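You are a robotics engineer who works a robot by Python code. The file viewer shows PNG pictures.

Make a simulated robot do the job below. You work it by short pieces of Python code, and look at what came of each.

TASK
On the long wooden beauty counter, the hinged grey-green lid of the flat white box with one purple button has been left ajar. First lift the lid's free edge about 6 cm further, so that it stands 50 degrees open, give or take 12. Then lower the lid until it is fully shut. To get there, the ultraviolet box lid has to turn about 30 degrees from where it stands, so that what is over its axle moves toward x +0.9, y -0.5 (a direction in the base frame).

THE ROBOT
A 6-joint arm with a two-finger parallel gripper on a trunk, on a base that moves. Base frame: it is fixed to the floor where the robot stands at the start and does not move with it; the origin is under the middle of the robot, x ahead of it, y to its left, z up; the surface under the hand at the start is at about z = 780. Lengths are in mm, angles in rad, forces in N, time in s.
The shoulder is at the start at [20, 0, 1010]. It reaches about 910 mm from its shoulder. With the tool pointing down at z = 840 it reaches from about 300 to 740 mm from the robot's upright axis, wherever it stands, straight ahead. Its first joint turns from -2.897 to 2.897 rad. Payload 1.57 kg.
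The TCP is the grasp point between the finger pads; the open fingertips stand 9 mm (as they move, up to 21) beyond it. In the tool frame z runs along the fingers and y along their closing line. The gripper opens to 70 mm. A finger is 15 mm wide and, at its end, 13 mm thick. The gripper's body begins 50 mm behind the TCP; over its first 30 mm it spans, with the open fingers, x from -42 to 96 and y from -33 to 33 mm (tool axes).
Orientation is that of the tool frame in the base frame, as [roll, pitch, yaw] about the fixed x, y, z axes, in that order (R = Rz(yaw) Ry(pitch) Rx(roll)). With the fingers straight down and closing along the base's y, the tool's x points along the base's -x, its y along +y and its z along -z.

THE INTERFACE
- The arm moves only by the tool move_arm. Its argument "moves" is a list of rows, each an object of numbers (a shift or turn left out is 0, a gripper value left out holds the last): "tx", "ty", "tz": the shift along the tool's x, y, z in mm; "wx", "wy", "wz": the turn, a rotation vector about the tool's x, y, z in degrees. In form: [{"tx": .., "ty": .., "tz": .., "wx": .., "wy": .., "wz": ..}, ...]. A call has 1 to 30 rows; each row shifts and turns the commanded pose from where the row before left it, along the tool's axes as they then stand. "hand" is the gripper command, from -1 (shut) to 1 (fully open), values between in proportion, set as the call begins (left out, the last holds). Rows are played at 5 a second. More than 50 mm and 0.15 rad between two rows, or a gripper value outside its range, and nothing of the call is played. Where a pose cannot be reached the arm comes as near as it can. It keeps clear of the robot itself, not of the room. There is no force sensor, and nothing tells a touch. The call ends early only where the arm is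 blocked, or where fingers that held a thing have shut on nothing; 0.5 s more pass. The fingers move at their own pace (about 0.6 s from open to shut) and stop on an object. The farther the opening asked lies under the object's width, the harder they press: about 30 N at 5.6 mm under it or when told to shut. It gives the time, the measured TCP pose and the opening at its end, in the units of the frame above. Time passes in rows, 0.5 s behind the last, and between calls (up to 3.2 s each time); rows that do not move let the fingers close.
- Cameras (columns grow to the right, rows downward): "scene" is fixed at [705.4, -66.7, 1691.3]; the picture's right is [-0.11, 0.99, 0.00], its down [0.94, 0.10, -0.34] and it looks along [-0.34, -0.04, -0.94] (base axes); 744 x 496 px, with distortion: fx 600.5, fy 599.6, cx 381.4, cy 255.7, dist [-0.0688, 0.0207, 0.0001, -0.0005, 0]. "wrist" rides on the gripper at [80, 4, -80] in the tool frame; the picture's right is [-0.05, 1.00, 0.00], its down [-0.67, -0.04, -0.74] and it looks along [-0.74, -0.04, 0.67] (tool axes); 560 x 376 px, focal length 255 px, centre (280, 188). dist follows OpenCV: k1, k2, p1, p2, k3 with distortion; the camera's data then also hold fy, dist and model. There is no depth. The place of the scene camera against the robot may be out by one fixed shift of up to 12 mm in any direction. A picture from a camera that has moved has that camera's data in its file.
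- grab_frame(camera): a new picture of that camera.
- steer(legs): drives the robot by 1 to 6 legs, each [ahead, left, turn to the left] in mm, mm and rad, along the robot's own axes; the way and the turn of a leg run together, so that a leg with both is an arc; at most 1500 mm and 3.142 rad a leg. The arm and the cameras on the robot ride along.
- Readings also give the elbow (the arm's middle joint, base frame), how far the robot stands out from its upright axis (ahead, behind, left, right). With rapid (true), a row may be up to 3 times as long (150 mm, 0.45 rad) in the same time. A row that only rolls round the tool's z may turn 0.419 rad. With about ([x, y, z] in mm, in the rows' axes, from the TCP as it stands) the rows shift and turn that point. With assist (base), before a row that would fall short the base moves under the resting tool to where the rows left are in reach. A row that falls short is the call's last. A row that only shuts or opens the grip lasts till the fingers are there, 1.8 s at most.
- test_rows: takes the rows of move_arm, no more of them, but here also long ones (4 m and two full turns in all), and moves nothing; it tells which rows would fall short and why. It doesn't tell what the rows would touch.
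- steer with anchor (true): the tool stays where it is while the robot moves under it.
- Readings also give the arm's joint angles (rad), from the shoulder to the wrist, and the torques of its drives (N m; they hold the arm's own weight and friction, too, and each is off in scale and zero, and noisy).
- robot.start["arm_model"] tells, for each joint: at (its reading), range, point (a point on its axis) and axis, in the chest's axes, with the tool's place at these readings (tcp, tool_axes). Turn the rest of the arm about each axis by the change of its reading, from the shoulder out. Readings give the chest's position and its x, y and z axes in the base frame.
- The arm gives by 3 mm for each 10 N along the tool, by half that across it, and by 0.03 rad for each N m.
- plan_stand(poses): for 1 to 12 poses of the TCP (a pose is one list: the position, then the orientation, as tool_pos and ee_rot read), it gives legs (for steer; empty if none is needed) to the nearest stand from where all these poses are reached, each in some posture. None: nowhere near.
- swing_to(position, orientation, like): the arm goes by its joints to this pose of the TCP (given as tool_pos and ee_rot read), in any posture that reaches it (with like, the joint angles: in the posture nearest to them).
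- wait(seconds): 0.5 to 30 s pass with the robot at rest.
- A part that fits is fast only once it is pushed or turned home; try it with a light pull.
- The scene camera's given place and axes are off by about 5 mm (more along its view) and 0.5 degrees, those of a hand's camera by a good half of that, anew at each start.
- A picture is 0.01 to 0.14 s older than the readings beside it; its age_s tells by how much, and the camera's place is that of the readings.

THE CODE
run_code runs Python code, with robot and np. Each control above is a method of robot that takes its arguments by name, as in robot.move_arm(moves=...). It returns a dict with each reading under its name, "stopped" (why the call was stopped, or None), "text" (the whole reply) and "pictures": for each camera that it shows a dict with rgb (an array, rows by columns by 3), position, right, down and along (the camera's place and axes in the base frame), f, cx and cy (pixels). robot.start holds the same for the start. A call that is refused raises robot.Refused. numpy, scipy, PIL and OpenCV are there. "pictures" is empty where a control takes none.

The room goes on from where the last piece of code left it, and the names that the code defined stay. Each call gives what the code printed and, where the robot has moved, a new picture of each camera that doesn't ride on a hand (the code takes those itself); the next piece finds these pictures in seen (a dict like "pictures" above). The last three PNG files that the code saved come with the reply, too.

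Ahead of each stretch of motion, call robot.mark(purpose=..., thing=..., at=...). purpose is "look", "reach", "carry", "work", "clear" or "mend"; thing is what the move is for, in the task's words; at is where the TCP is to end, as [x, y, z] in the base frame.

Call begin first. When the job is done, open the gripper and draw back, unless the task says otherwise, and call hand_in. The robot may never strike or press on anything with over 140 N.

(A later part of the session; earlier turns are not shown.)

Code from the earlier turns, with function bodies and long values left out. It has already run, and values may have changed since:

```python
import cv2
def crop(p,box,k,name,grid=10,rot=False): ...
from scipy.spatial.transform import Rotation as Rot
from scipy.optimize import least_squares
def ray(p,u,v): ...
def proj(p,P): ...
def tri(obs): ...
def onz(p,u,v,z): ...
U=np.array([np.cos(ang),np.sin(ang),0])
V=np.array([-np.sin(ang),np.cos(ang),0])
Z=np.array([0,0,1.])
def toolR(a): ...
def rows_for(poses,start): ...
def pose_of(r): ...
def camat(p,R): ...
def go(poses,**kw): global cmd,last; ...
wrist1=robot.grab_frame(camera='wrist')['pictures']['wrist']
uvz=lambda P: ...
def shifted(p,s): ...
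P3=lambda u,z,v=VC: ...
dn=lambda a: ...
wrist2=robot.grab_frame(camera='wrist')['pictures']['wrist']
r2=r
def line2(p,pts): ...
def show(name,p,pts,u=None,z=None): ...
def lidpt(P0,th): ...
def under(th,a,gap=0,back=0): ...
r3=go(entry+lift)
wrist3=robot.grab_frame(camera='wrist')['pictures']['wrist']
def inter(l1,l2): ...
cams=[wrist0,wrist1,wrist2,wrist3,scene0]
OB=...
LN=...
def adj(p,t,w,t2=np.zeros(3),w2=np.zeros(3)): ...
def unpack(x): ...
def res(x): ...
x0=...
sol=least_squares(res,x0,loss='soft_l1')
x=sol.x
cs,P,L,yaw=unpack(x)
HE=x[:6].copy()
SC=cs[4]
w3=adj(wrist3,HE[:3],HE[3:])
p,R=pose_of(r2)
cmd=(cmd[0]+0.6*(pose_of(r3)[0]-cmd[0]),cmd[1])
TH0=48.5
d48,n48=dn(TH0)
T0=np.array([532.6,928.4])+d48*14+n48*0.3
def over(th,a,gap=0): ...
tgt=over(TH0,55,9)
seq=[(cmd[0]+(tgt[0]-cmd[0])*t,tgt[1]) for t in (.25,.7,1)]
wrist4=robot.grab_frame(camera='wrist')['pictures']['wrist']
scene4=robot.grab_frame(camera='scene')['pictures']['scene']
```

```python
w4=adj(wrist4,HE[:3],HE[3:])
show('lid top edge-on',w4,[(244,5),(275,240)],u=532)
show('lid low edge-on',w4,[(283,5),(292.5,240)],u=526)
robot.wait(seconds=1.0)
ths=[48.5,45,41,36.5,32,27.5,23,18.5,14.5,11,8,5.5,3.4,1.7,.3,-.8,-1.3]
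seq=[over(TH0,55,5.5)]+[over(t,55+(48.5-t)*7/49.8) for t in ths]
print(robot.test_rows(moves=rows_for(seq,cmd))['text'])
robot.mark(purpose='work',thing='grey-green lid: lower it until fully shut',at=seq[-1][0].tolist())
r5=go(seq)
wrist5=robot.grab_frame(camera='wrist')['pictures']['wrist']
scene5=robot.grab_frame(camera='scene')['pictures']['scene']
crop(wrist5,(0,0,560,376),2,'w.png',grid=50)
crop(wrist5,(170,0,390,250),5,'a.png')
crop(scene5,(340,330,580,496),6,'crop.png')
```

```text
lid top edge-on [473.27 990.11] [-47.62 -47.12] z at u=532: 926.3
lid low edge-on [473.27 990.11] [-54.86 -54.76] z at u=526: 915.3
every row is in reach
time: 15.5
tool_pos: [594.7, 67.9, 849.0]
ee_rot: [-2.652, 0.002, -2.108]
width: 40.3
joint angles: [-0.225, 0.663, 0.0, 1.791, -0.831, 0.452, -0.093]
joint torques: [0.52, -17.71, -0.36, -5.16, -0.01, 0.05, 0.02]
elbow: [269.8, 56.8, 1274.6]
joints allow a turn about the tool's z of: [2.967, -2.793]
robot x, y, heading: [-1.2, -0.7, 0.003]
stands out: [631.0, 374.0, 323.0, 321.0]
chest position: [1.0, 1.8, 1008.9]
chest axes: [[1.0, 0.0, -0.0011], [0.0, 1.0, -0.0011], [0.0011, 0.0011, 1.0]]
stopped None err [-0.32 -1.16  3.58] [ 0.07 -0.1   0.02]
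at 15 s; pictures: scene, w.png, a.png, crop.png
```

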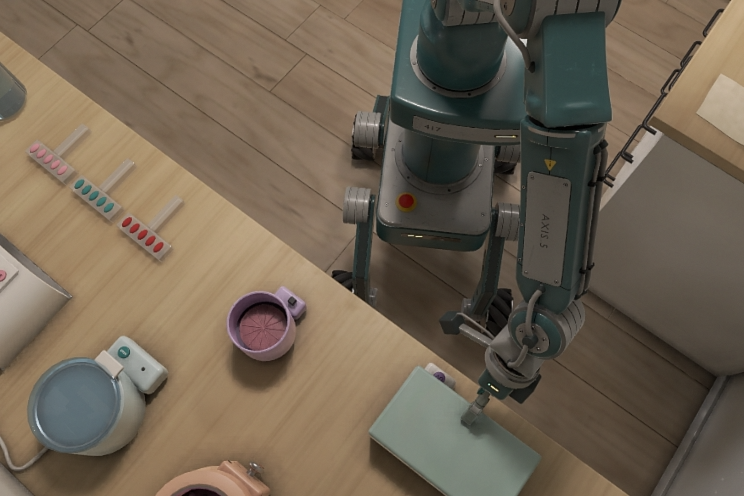

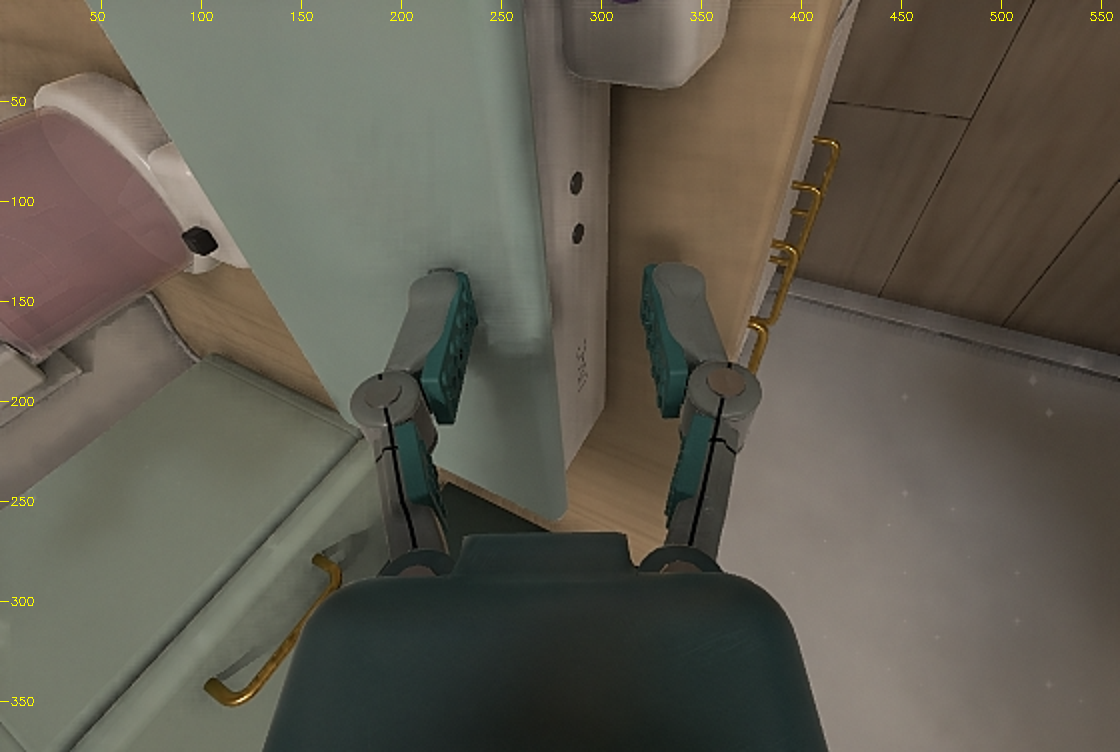

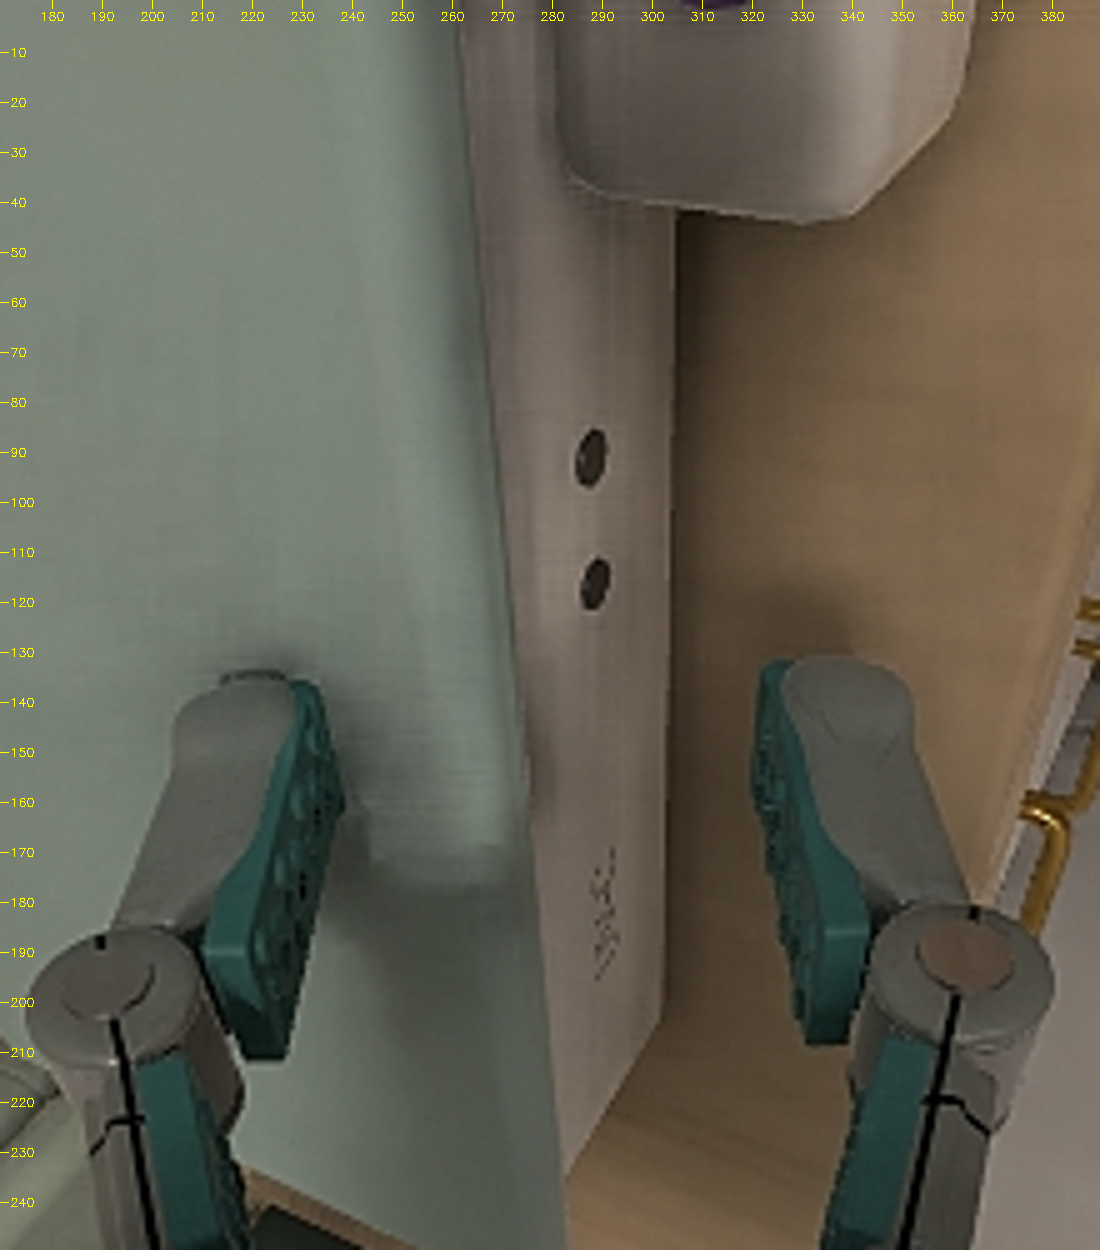

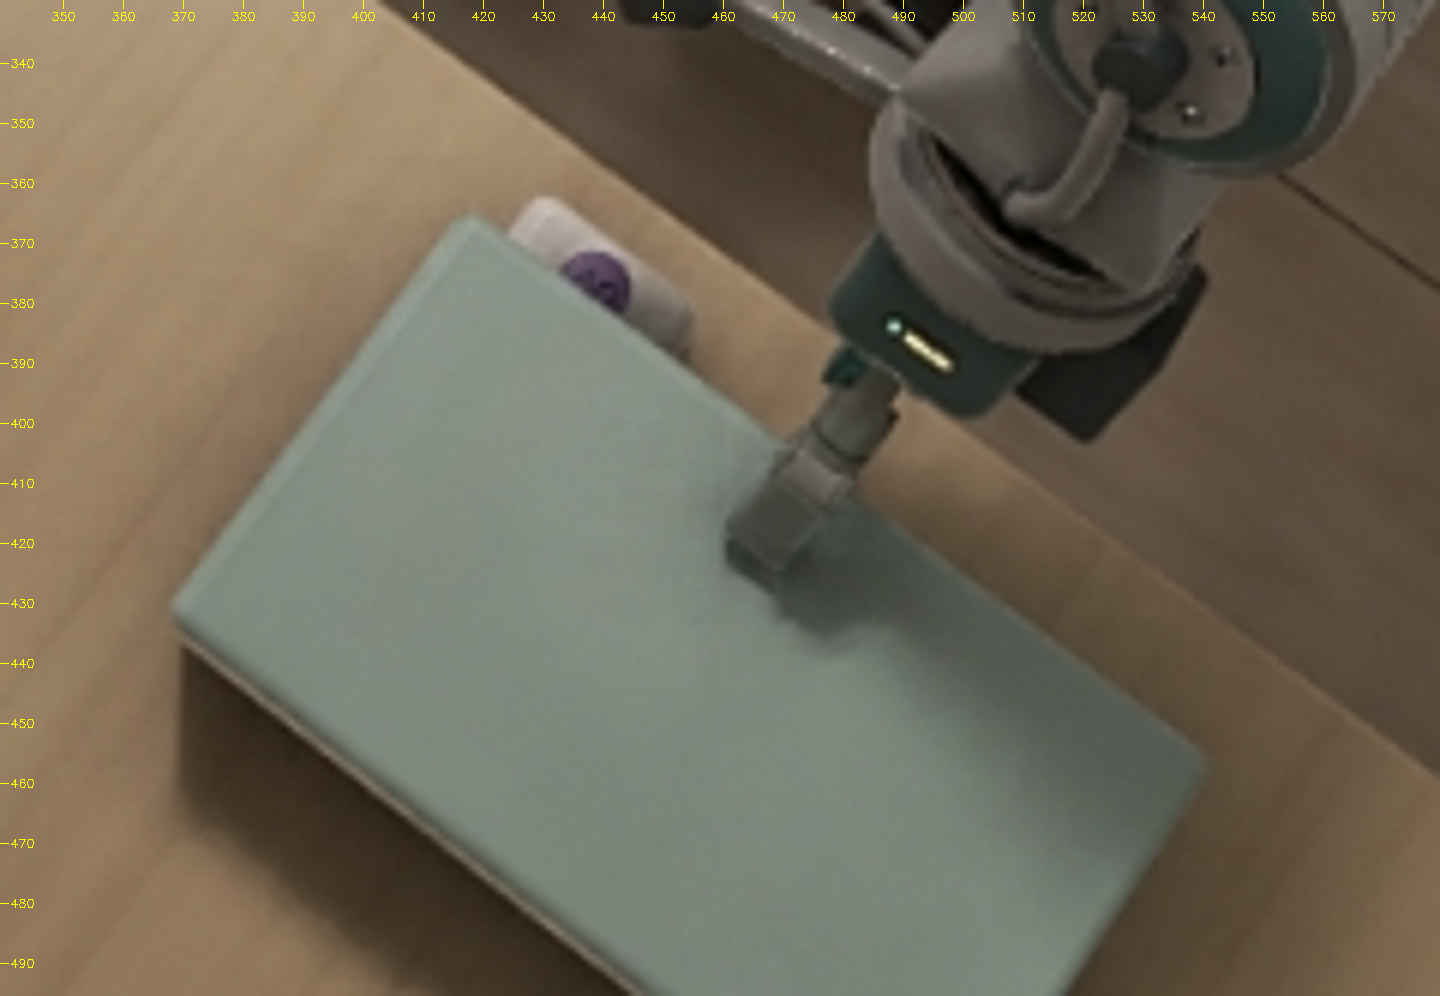

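```python
w5=adj(wrist5,HE[:3],HE[3:])
print('leds',[uvz(tri([(w4,*a),(w5,*b)])[0]) for a,b in (((434.8,53.8),(287.7,91.2)),((425.8,78.5),(288.6,116.3)))])
print('knob pred',proj(w5,P[list(OB).index('knob')]),'seen',(99.5,120))
back=inter(line2(SC,[(369.5,432),(449,494)]),line2(w5,[(44,3),(172,205)]))
top=inter(line2(SC,[(417,367.5),(538,458)]),line2(w5,[(241,20),(251,110)]))
low=inter(line2(SC,[(420,365),(540,455)]),line2(w5,[(261,5),(282,235)]))
print(back,top,low,np.degrees(np.arctan2(top[1]-back[1],back[0]-top[0])))
p,R=pose_of(r5);print('tip',uvz(p+R@[0,-20,17.5]))
```

```text
leds [array([493.13, 348.73, 806.96]), array([493.12, 363.67, 806.85])]
knob pred [[ 99.77 120.07]] seen (99.5, 120)
[601.6  840.95] [491.7  841.18] [485.82 837.06] 0.12189497988416438
tip [501.94 362.86 842.96]
at 15 s; pictures: none, as the robot has not moved
```

```python
p0,R0=cmd
off=[(-.5,4),(-3,14),(-9,30),(-19,52),(-32,76),(-46,98),(-58,114),(-66,124),(-69,128)]
seq=[(p0+U*a+Z*b,R0) for a,b in off]
rows=rows_for(seq,cmd);rows[2]['hand']=1.0
robot.mark(purpose='clear',thing='grey-green lid',at=seq[-1][0].tolist())
try:
    r6=robot.move_arm(moves=rows);cmd=seq[-1];print(r6['text'])
except robot.Refused as e:
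    print('refused',e);r6=go(seq,hand=1.0)
wrist6=robot.grab_frame(camera='wrist')['pictures']['wrist']
scene6=robot.grab_frame(camera='scene')['pictures']['scene']
crop(wrist6,(0,0,560,376),2,'w.png',grid=50)
crop(wrist6,(150,0,370,200),5,'a.png')
crop(scene6,(340,330,580,496),6,'crop.png')
```

```text
refused a row must be an object with the names that the interface gives
time: 17.5
tool_pos: [536.9, 104.3, 973.1]
ee_rot: [-2.652, 0.002, -2.108]
width: 69.9
joint angles: [-0.326, 0.344, 0.0, 1.901, -0.621, 0.658, -0.251]
joint torques: [0.39, -16.38, -0.47, -7.72, -0.25, 0.0, 0.01]
elbow: [170.8, 53.1, 1336.5]
joints allow a turn about the tool's z of: [3.142, -2.618]
robot x, y, heading: [-1.2, -0.7, 0.003]
stands out: [579.0, 374.0, 323.0, 321.0]
chest position: [1.0, 1.8, 1008.9]
chest axes: [[1.0, 0.0, -0.0012], [0.0, 1.0, -0.0012], [0.0012, 0.0012, 1.0]]
stopped None err [ 1.15 -0.1  -0.32] [ 0.07 -0.1   0.02]
at 18 s; pictures: scene, w.png, a.png, crop.png
```

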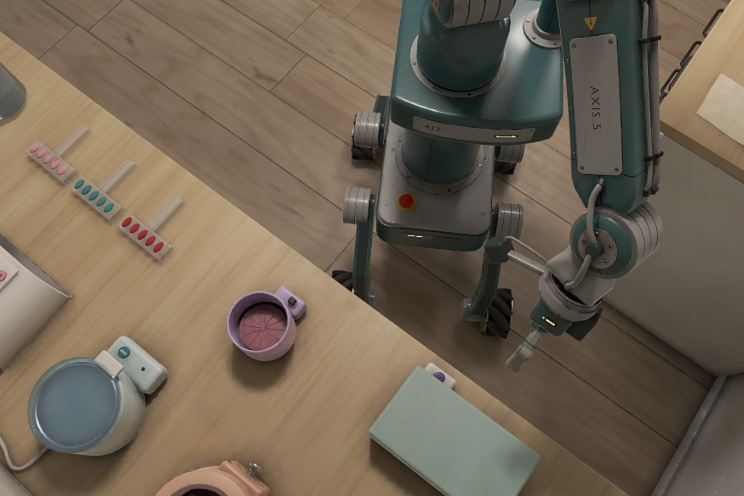

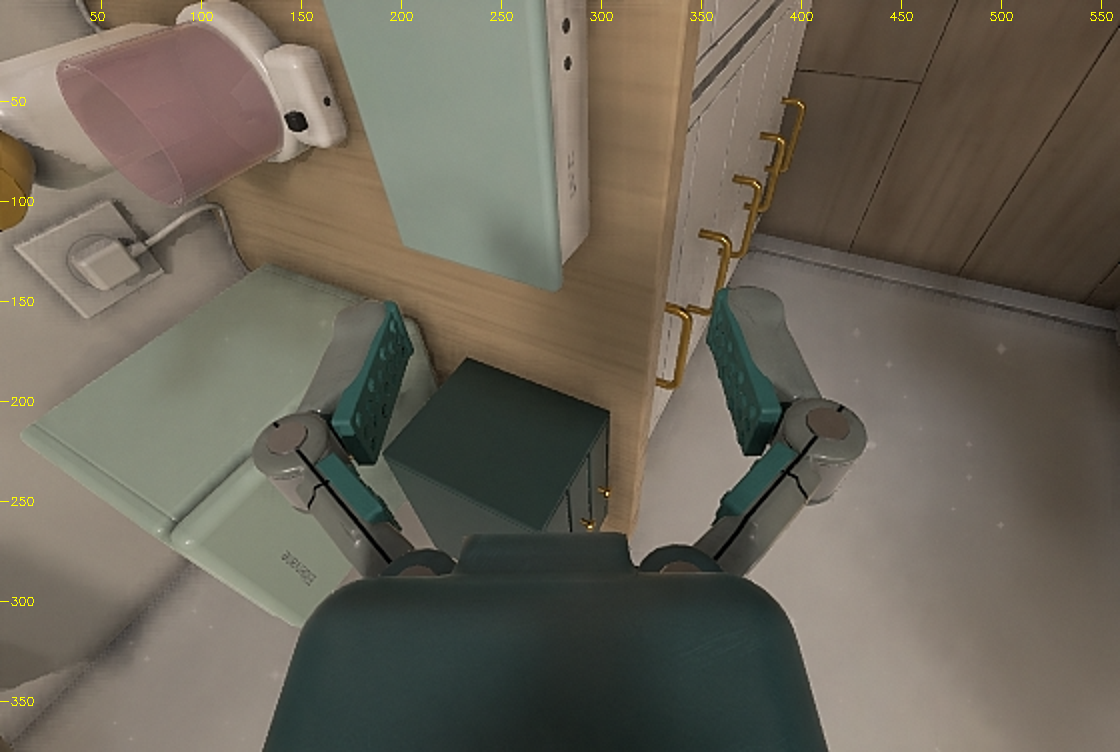

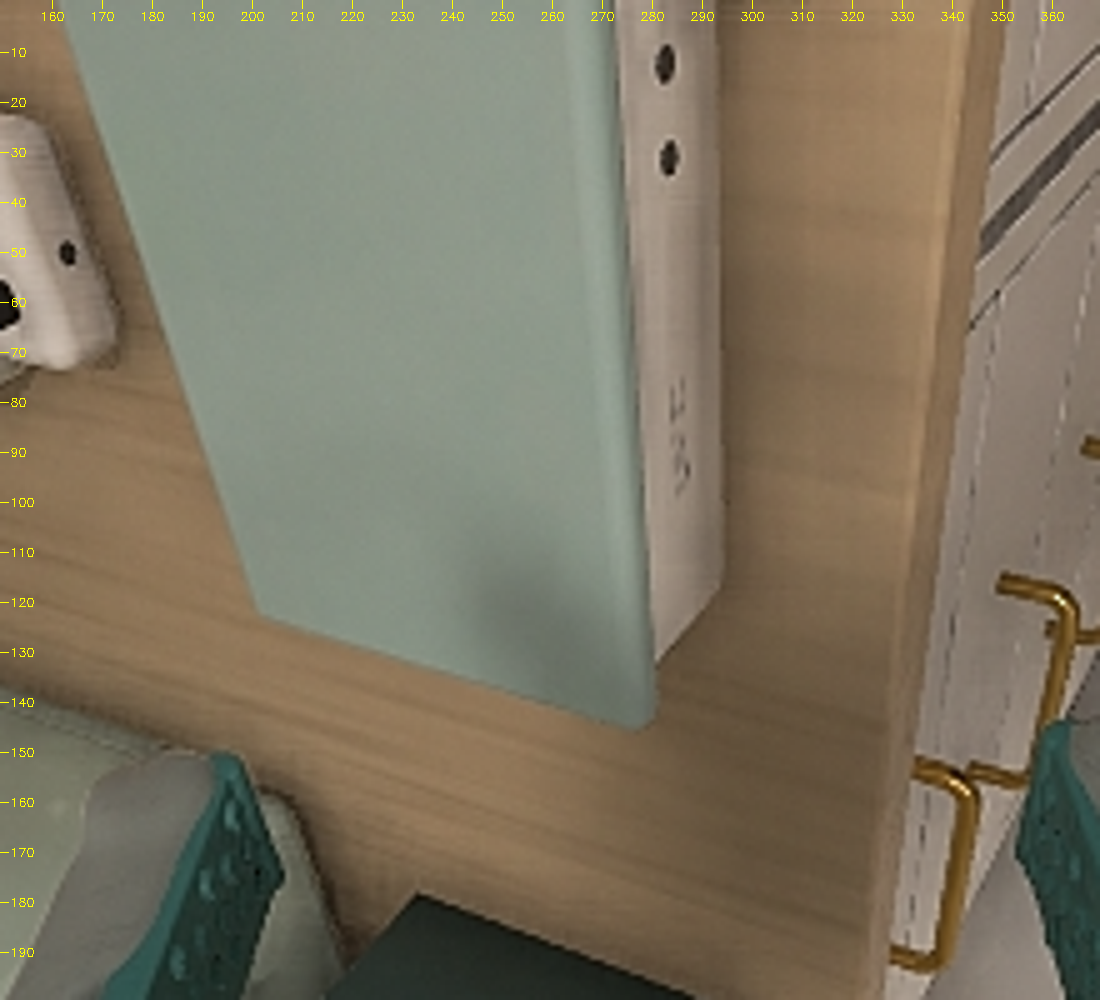

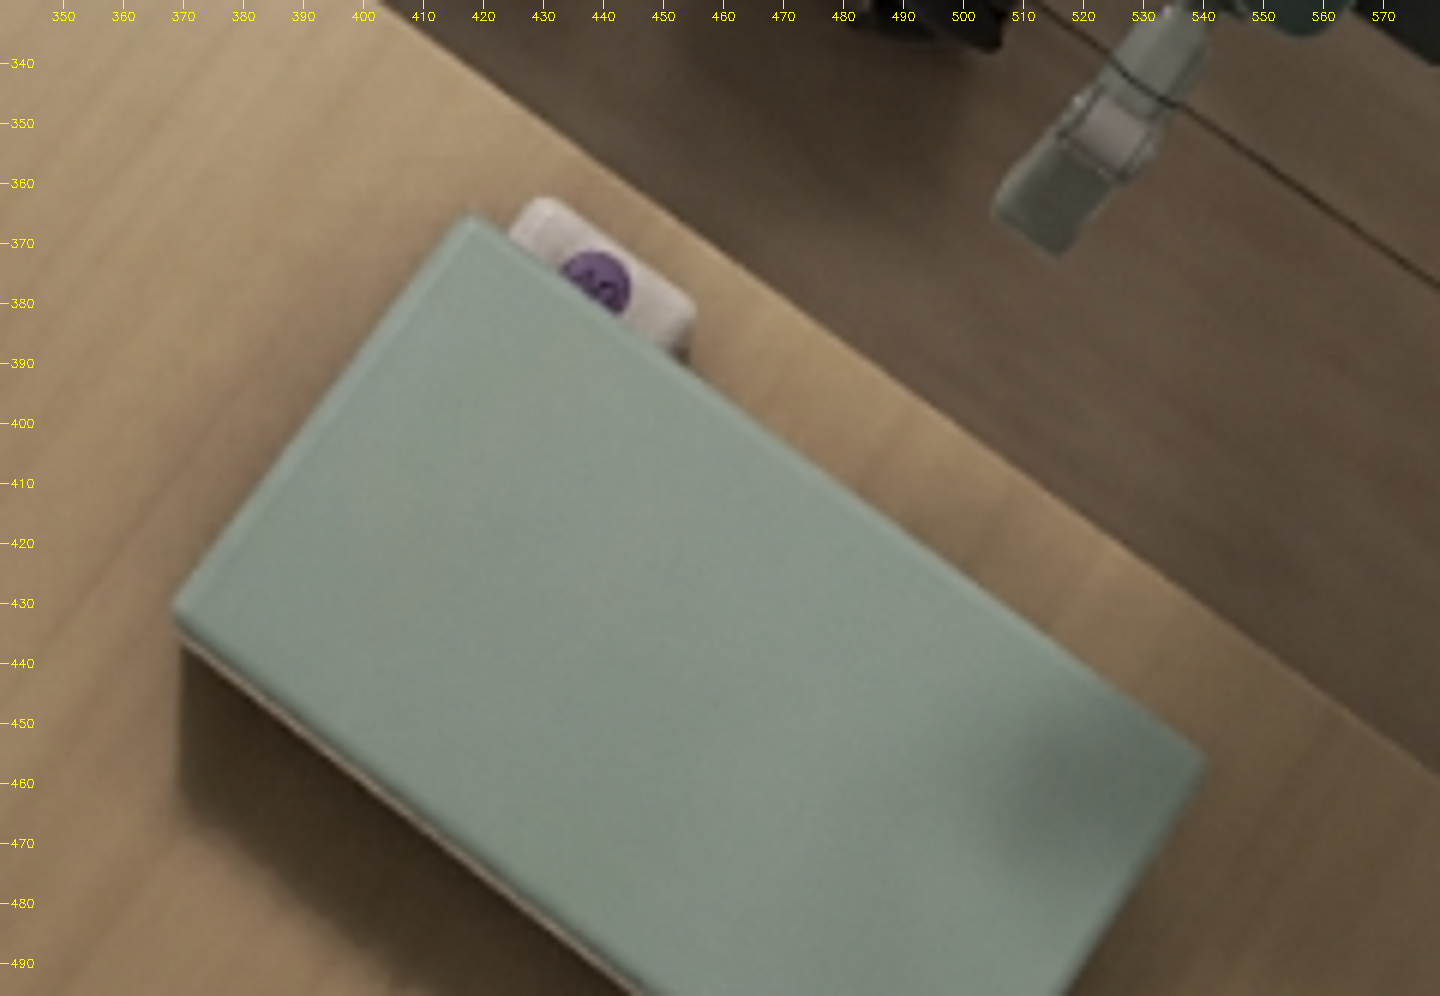

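```python
w6=adj(wrist6,HE[:3],HE[3:])
back=inter(line2(SC,[(369.5,432),(449,494)]),line2(w6,[(162.5,3),(200.5,120)]))
top=inter(line2(SC,[(417,367.5),(538,458)]),line2(w6,[(264,10),(273.5,135)]))
low=inter(line2(SC,[(420,365),(540,455)]),line2(w6,[(273,5),(280.3,130)]))
print(back,top,low,np.degrees(np.arctan2(top[1]-back[1],back[0]-top[0])))
a=uvz(onz(w6,203,123,841));b=uvz(onz(w6,273,144.7,841));print(a,b)
g=lambda p:cv2.cvtColor(p['rgb'],cv2.COLOR_RGB2LAB)[440:490,505:555,1].astype(np.float32)
print(cv2.phaseCorrelate(g(scene5),g(scene6)))
```

```text
[601.64 841.94] [491.75 841.53] [485.75 836.63] -0.2168333134868523
[600.68 471.09 841.  ] [494.97 472.81 841.  ]
((0.15512800870087062, 0.047433079896087804), 0.848419974899292)
at 18 s; pictures: none, as the robot has not moved
```

Request:
hand_in()

```text
Handed in.
```

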